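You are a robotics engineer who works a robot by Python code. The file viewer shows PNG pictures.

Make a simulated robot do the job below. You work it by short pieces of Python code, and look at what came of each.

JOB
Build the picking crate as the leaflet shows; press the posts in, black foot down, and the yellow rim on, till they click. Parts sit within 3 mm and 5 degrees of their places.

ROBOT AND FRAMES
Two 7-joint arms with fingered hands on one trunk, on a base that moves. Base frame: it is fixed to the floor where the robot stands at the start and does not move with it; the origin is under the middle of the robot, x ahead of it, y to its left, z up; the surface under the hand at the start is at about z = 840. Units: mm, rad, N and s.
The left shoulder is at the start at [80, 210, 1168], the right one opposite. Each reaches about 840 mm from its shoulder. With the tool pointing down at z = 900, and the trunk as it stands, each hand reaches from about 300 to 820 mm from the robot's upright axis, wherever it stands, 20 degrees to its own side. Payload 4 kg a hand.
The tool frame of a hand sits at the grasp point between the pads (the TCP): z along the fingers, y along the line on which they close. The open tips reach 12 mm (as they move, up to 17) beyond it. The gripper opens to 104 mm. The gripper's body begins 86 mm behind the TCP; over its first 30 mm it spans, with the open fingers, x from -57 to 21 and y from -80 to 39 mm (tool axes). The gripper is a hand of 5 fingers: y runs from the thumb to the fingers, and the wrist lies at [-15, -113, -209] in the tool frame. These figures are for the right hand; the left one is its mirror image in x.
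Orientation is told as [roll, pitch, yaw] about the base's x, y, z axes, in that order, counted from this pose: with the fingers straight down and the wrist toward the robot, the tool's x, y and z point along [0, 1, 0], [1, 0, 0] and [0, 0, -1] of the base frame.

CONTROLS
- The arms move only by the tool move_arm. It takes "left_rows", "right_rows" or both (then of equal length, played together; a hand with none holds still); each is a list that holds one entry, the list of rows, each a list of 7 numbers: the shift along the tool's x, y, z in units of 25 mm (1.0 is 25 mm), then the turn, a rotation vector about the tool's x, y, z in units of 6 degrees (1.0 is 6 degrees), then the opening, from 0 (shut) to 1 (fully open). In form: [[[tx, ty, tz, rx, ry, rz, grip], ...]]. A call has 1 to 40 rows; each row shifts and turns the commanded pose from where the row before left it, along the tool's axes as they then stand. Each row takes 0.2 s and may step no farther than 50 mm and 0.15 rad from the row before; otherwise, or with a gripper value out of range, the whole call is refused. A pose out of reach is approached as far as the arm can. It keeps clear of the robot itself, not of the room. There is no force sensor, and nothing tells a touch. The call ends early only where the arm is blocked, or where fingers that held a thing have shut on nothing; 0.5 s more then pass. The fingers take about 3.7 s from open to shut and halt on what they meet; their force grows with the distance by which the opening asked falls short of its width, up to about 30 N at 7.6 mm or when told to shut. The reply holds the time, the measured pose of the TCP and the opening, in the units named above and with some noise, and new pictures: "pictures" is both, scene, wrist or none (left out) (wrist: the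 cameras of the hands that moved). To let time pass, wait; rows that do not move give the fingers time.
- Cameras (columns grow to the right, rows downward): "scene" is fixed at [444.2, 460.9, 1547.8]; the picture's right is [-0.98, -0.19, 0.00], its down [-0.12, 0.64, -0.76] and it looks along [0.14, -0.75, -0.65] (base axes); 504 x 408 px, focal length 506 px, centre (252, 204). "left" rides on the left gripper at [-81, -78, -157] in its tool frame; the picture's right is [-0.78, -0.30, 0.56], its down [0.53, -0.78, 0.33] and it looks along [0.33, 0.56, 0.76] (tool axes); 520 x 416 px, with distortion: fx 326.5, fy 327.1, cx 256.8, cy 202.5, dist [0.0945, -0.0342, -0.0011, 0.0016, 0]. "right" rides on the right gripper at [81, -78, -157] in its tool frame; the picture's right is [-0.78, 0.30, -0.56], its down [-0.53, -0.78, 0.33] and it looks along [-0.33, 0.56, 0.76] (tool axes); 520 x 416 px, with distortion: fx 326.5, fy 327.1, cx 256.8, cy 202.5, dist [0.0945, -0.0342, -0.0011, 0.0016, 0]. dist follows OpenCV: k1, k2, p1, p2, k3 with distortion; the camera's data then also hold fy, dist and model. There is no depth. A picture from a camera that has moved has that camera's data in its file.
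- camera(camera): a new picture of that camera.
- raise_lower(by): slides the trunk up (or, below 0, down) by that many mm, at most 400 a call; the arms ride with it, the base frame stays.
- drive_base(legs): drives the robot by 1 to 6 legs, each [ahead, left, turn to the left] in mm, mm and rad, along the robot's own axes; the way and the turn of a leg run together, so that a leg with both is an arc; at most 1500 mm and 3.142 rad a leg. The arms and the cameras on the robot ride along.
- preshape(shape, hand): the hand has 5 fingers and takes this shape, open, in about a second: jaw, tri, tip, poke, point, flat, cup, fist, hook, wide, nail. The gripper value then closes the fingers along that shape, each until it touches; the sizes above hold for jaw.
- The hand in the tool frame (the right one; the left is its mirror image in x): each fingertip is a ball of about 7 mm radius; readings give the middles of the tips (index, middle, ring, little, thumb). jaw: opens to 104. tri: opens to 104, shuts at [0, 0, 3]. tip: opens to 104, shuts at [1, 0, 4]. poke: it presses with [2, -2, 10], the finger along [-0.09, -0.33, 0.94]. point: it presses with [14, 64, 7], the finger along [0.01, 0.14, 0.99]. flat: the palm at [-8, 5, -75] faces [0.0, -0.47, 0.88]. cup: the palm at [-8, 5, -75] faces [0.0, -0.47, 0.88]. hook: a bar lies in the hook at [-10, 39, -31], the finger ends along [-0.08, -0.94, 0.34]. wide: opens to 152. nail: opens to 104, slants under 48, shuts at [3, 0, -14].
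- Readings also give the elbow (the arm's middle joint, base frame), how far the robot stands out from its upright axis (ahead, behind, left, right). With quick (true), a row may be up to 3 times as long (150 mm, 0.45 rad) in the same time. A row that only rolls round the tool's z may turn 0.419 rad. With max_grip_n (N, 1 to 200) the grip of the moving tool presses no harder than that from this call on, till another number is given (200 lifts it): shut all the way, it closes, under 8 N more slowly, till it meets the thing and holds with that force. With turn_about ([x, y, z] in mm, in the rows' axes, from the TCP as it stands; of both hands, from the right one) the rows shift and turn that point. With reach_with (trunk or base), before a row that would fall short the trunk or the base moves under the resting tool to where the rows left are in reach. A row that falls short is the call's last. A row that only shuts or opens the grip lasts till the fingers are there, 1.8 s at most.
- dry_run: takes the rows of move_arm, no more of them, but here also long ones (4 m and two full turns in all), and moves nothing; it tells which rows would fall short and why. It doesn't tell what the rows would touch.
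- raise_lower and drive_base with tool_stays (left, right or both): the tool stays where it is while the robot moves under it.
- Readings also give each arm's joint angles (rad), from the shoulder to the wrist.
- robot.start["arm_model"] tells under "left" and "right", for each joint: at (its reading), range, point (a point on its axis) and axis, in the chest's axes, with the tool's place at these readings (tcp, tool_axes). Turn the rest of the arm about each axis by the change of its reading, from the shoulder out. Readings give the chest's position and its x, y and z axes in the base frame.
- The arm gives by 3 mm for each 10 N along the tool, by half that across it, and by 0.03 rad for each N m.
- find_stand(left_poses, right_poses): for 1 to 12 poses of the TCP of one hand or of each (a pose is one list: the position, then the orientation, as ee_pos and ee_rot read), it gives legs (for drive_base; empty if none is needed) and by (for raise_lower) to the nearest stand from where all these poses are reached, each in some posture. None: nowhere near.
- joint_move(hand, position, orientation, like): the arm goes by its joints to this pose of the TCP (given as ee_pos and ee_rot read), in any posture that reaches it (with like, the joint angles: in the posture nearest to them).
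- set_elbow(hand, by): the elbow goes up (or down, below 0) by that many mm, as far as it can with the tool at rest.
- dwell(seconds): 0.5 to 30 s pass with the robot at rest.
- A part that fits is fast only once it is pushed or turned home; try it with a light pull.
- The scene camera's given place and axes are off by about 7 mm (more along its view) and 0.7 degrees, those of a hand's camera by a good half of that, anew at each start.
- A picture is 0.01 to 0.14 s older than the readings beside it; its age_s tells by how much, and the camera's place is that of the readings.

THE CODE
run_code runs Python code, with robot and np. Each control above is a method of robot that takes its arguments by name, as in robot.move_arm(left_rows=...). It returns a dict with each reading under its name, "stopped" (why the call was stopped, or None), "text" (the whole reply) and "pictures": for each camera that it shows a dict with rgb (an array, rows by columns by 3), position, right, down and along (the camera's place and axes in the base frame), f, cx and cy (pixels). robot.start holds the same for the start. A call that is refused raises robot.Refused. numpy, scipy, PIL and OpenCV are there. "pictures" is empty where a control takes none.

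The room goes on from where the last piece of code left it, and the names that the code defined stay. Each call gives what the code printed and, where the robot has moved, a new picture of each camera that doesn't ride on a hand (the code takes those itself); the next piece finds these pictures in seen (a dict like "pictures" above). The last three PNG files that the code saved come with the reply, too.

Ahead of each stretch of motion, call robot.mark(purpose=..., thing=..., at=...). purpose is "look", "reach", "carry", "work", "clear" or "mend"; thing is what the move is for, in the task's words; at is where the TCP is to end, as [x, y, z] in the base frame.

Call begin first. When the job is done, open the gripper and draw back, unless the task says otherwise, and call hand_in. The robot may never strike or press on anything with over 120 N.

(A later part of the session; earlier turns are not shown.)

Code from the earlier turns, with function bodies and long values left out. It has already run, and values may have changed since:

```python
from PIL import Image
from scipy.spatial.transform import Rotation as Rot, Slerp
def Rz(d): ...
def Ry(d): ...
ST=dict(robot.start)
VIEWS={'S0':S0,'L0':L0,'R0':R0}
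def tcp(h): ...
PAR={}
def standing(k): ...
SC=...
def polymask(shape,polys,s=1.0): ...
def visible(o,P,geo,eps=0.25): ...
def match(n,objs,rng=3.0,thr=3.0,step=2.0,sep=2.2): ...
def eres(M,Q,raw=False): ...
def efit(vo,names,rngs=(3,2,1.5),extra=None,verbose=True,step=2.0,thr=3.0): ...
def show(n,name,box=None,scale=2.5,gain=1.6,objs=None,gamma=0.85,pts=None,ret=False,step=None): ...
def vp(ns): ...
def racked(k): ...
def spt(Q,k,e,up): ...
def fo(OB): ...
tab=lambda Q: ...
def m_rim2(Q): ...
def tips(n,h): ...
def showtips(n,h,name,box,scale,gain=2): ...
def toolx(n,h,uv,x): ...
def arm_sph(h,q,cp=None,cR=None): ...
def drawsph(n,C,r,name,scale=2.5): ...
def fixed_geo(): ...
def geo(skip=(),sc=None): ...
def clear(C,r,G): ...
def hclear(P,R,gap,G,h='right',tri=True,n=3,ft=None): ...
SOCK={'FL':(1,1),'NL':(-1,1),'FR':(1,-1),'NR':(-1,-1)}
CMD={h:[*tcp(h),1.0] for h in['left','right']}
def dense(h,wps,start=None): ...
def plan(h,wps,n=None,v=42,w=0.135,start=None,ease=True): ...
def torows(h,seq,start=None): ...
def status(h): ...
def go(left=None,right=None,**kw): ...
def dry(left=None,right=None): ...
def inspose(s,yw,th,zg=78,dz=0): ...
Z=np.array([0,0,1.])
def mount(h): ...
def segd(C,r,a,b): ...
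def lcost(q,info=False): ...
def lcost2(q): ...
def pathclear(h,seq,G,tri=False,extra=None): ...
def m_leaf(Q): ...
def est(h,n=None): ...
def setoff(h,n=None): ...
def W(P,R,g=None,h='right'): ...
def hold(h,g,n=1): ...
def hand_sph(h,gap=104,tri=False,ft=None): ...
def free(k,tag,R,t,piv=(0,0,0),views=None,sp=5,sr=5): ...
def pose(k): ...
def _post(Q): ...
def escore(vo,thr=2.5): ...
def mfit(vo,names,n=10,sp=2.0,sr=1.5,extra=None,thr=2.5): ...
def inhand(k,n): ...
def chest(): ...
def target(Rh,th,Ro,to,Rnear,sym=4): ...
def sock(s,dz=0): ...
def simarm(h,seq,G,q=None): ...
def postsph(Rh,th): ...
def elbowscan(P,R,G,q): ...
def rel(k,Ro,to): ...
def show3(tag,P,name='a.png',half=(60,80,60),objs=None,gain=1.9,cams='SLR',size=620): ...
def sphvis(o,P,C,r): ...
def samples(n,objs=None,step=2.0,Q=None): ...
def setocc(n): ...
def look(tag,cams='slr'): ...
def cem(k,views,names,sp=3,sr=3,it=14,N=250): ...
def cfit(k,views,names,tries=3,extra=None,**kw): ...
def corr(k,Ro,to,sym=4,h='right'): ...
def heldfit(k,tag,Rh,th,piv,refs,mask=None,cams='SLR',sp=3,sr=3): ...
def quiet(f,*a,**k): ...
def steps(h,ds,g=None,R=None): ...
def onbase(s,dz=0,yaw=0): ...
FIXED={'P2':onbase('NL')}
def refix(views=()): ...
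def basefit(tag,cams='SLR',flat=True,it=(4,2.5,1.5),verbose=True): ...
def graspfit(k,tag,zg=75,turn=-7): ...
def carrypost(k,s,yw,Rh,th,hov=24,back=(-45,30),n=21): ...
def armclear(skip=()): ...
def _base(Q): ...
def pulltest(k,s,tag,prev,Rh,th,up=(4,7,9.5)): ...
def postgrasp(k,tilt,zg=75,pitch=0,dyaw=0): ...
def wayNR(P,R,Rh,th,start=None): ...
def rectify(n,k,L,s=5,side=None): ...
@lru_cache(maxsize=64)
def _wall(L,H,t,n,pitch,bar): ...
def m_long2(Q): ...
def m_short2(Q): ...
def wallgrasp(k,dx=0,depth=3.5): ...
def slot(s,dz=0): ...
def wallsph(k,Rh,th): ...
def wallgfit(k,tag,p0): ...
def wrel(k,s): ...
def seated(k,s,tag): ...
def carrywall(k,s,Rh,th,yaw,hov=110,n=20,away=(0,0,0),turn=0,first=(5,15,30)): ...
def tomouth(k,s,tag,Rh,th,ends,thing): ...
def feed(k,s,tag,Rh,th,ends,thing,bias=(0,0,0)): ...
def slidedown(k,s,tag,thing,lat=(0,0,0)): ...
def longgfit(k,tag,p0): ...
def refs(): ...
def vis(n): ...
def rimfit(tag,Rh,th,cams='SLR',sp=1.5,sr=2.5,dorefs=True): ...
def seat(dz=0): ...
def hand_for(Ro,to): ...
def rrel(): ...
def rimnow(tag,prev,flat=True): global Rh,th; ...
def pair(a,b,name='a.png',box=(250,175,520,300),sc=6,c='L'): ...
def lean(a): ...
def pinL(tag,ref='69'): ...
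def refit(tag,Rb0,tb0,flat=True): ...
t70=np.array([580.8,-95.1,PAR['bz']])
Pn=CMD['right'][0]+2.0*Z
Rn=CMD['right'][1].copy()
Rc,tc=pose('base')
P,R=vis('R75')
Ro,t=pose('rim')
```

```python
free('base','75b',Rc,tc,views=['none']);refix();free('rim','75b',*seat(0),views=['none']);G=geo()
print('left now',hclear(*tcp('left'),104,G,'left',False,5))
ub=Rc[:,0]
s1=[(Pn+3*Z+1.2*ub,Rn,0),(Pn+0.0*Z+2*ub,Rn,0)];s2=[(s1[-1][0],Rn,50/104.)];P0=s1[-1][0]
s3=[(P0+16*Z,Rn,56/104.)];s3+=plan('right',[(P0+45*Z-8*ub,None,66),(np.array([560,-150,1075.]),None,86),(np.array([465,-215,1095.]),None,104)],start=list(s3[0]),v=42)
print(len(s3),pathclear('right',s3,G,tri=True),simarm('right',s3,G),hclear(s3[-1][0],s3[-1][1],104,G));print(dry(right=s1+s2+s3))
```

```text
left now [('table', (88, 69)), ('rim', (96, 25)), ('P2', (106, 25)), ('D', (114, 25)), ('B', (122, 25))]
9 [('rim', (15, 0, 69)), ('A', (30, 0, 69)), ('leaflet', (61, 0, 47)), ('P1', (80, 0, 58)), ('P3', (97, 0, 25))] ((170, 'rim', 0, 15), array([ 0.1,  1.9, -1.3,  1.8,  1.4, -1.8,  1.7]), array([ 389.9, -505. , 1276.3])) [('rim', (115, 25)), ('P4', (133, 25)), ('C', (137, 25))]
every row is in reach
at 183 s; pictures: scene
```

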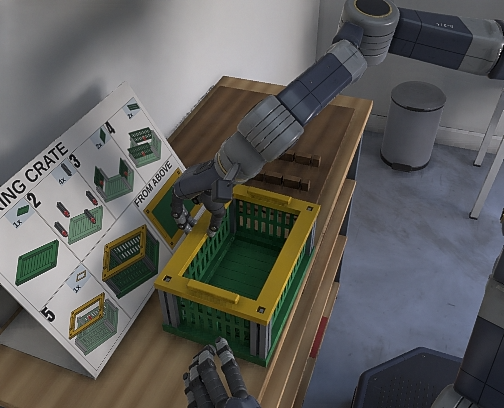

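```python
sl=plan('left',[(CMD['left'][0]+np.array([-45,25,25.]),None,None)],len(s3))
txt=dry(left=sl,right=s3);print(txt,pathclear('left',sl,G));assert txt.strip()=='every row is in reach'
robot.mark(purpose='clear',thing='yellow rim',at=s3[-1][0].tolist())
go(right=s1+s2);print(ST['right_fingertips']);assert ST['right_finger_gap']>42
go(left=sl,right=s3)
look('76');vs=[c+'76' for c in'SLR']
nb=free('base','76',Rc,tc,sp=4,sr=2);refix(vs);nb=[nb[0],nb[1],nb[5]]
SC['rim']=(SC['rim'][0],onbase((0,0),103.2,180)(SC['base'][1]))
for n in vs: VIEWS[n]['sc']['rim']=SC['rim']
efit({'S76':['rim','base','P1','P2','P3','P4']},nb,(4,3,2),verbose=False)
for n in vs[1:]: efit({n:['rim','base','P1','P2','P3','P4']},vp([n]),(4,2.5),verbose=False)
efit({n:['rim','base',*FIXED] for n in vs},nb+vp(vs[1:]),(2,1.5),verbose=False)
Rc,tc=pose('base');print('base',tc,np.degrees(np.arctan2(Rc[1,0],Rc[0,0])),'near corners u',[round(float(((tc+Rc@[-90,e*130,0])@Rz(-9.4))[0]),1) for e in(-1,1)])
nm=free('rim','76',*pose('rim'));efit({n:['rim'] for n in vs},nm,(2,1.5),verbose=False);rrel()
for k,s in(('B','N'),('A','F'),('C','R'),('D','L')):
    nm=free(k,'76',*slot(s),(0,0,45),sp=2,sr=1);efit({n:[k] for n in vs},nm,(2,1.5),verbose=False);wrel(k,s)
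for k,s in(('P2','NL'),('P3','FL'),('P1','FR'),('P4','NR')):
    nm=free(k,'76',*pose(k),(0,0,45),sp=1,sr=1);efit({n:[k] for n in vs},[nm[i] for i in(0,1,3,4,5)],(2,1.5),verbose=False);rel(k,*sock(s))
show('L76','a.png',None,2.4,1.5,[]);show('R76','b.png',None,2.4,1.5,[])
Image.fromarray(np.hstack([show(n,None,None,1.8,1.5,[],ret=True) for n in('S0','S76')])).save('c.png')
```

```text
every row is in reach [('table', (89, 0, 69)), ('rim', (95, 0, 25)), ('P2', (104, 0, 25)), ('D', (113, 0, 25)), ('B', (120, 0, 25))]
right t 185.5 pos [ 655.1 -108.4  962. ] err [-0.5  2.3  4.4] rot err [0.02, -0.0, 0.07] gap 50.1 q [-0.365, 1.672, -1.754, 0.927, 1.122, -1.333, 1.396] elbow [419.6, -377.5, 1203.3]
[[9.5, 31.8, 4.4], [-8.2, 32.5, 3.7], [-25.2, -6.3, -56.2], [-36.1, -8.0, -62.4], [-0.7, -32.7, 3.2]]
left t 187.9 pos [476.9 174.3 997.1] err [1.9 1.3 0.1] rot err [0.14, 0.04, -0.05] gap 103.6 q [1.491, 0.579, -0.255, 1.311, 1.892, -1.993, -0.695] elbow [224.1, 141.9, 907.7]
right t 187.9 pos [ 462.7 -211.3 1098.8] err [-2.3  3.7  3.8] rot err [0.02, -0.0, 0.07] gap 98.6 q [0.068, 1.951, -1.314, 1.82, 1.358, -1.848, 1.71] elbow [392.0, -503.0, 1276.5]
base [580.1 -94.7 857.3] -10.786491196517808 near corners u [494.6, 500.9]
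holes (u,v,z over seat) {'FL': [0.87, -0.59, -0.09], 'NL': [0.87, 0.23, 0.15], 'FR': [-0.4, -0.59, -0.07], 'NR': [-0.4, 0.24, 0.17]} rot [-0.0, 0.09, -0.32]
B ends (along,across,z) [[-0.21, -0.15, -0.08], [-0.21, -0.02, -0.39]] rot [0.01, 0.08, 0.03]
A ends (along,across,z) [[0.56, -0.61, -0.91], [0.56, -0.83, -0.49]] rot [-0.21, -0.11, -0.06]
C ends (along,across,z) [[-0.23, -1.38, 0.25], [-0.24, 0.21, 0.06]] rot [-0.06, 0.08, 0.66]
D ends (along,across,z) [[0.07, -0.47, 0.1], [0.07, 0.77, 0.42]] rot [-0.15, -0.14, 0.52]
P2 offset (u,v,z) [0.29, -0.33, 0.0] rot [-0.22, -0.26, -0.15]
P3 offset (u,v,z) [-0.05, -0.08, 0.0] rot [0.11, 0.12, 0.08]
P1 offset (u,v,z) [-0.11, -0.21, 0.0] rot [-0.29, 0.36, 0.3]
P4 offset (u,v,z) [0.04, -0.25, 0.0] rot [-0.09, 0.0, -0.19]
at 188 s; pictures: scene, a.png, b.png, c.png
```

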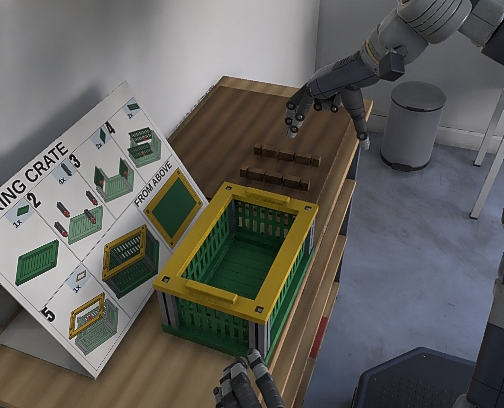

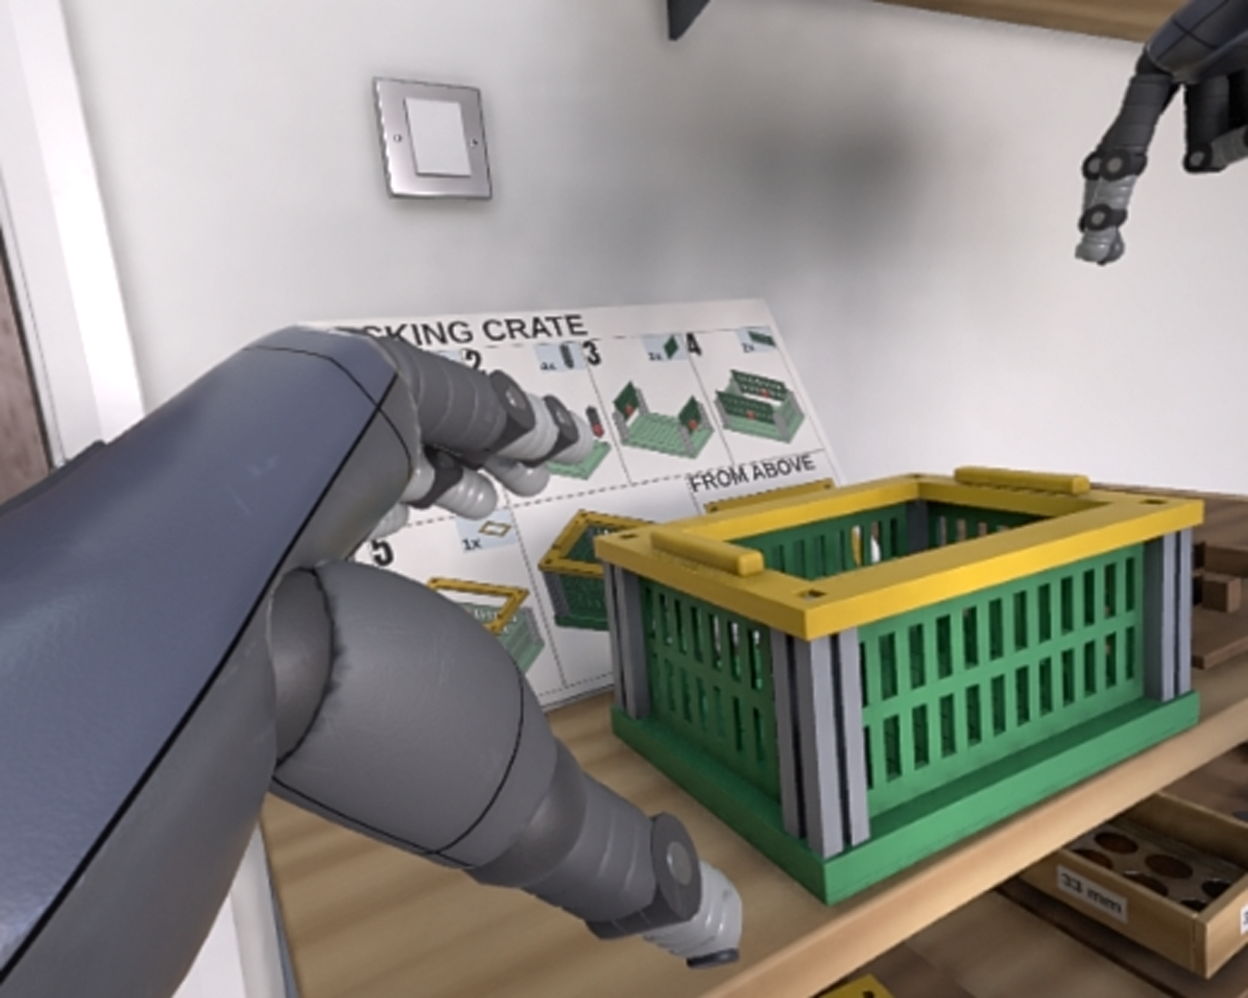

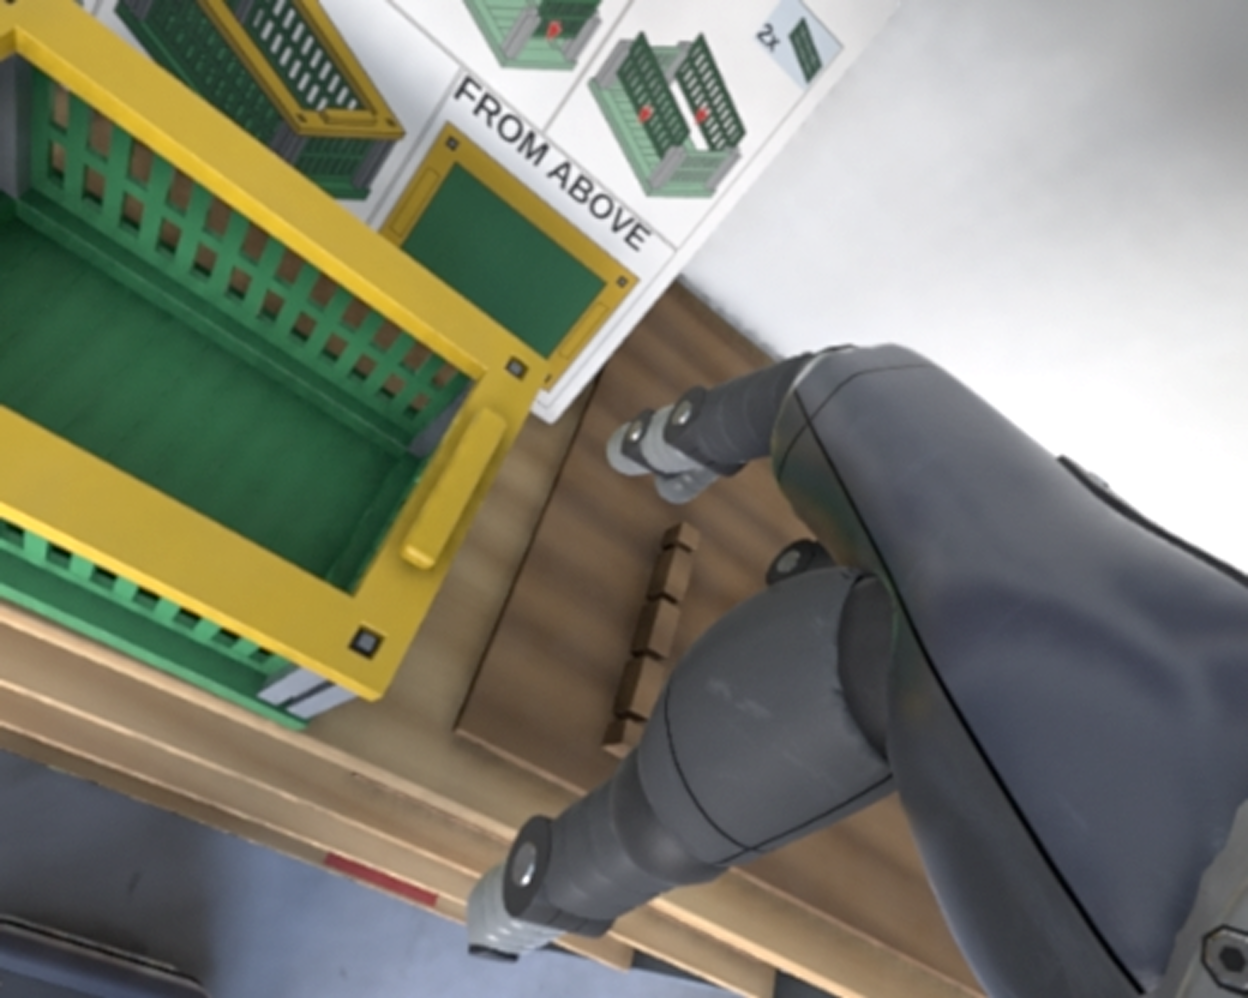

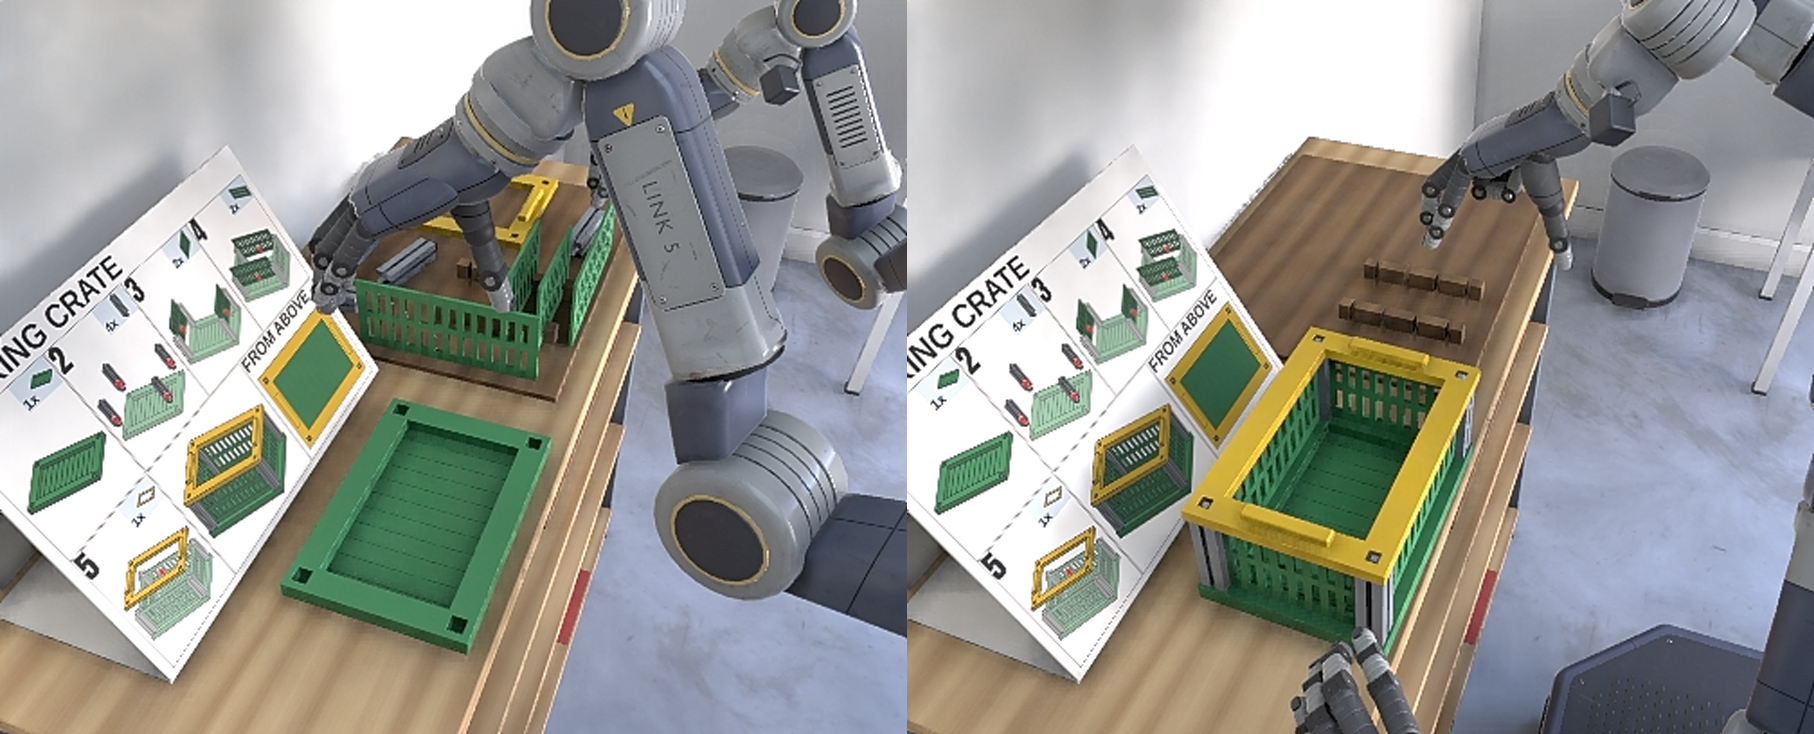

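Request:
hand_in()

```text
Handed in.
```

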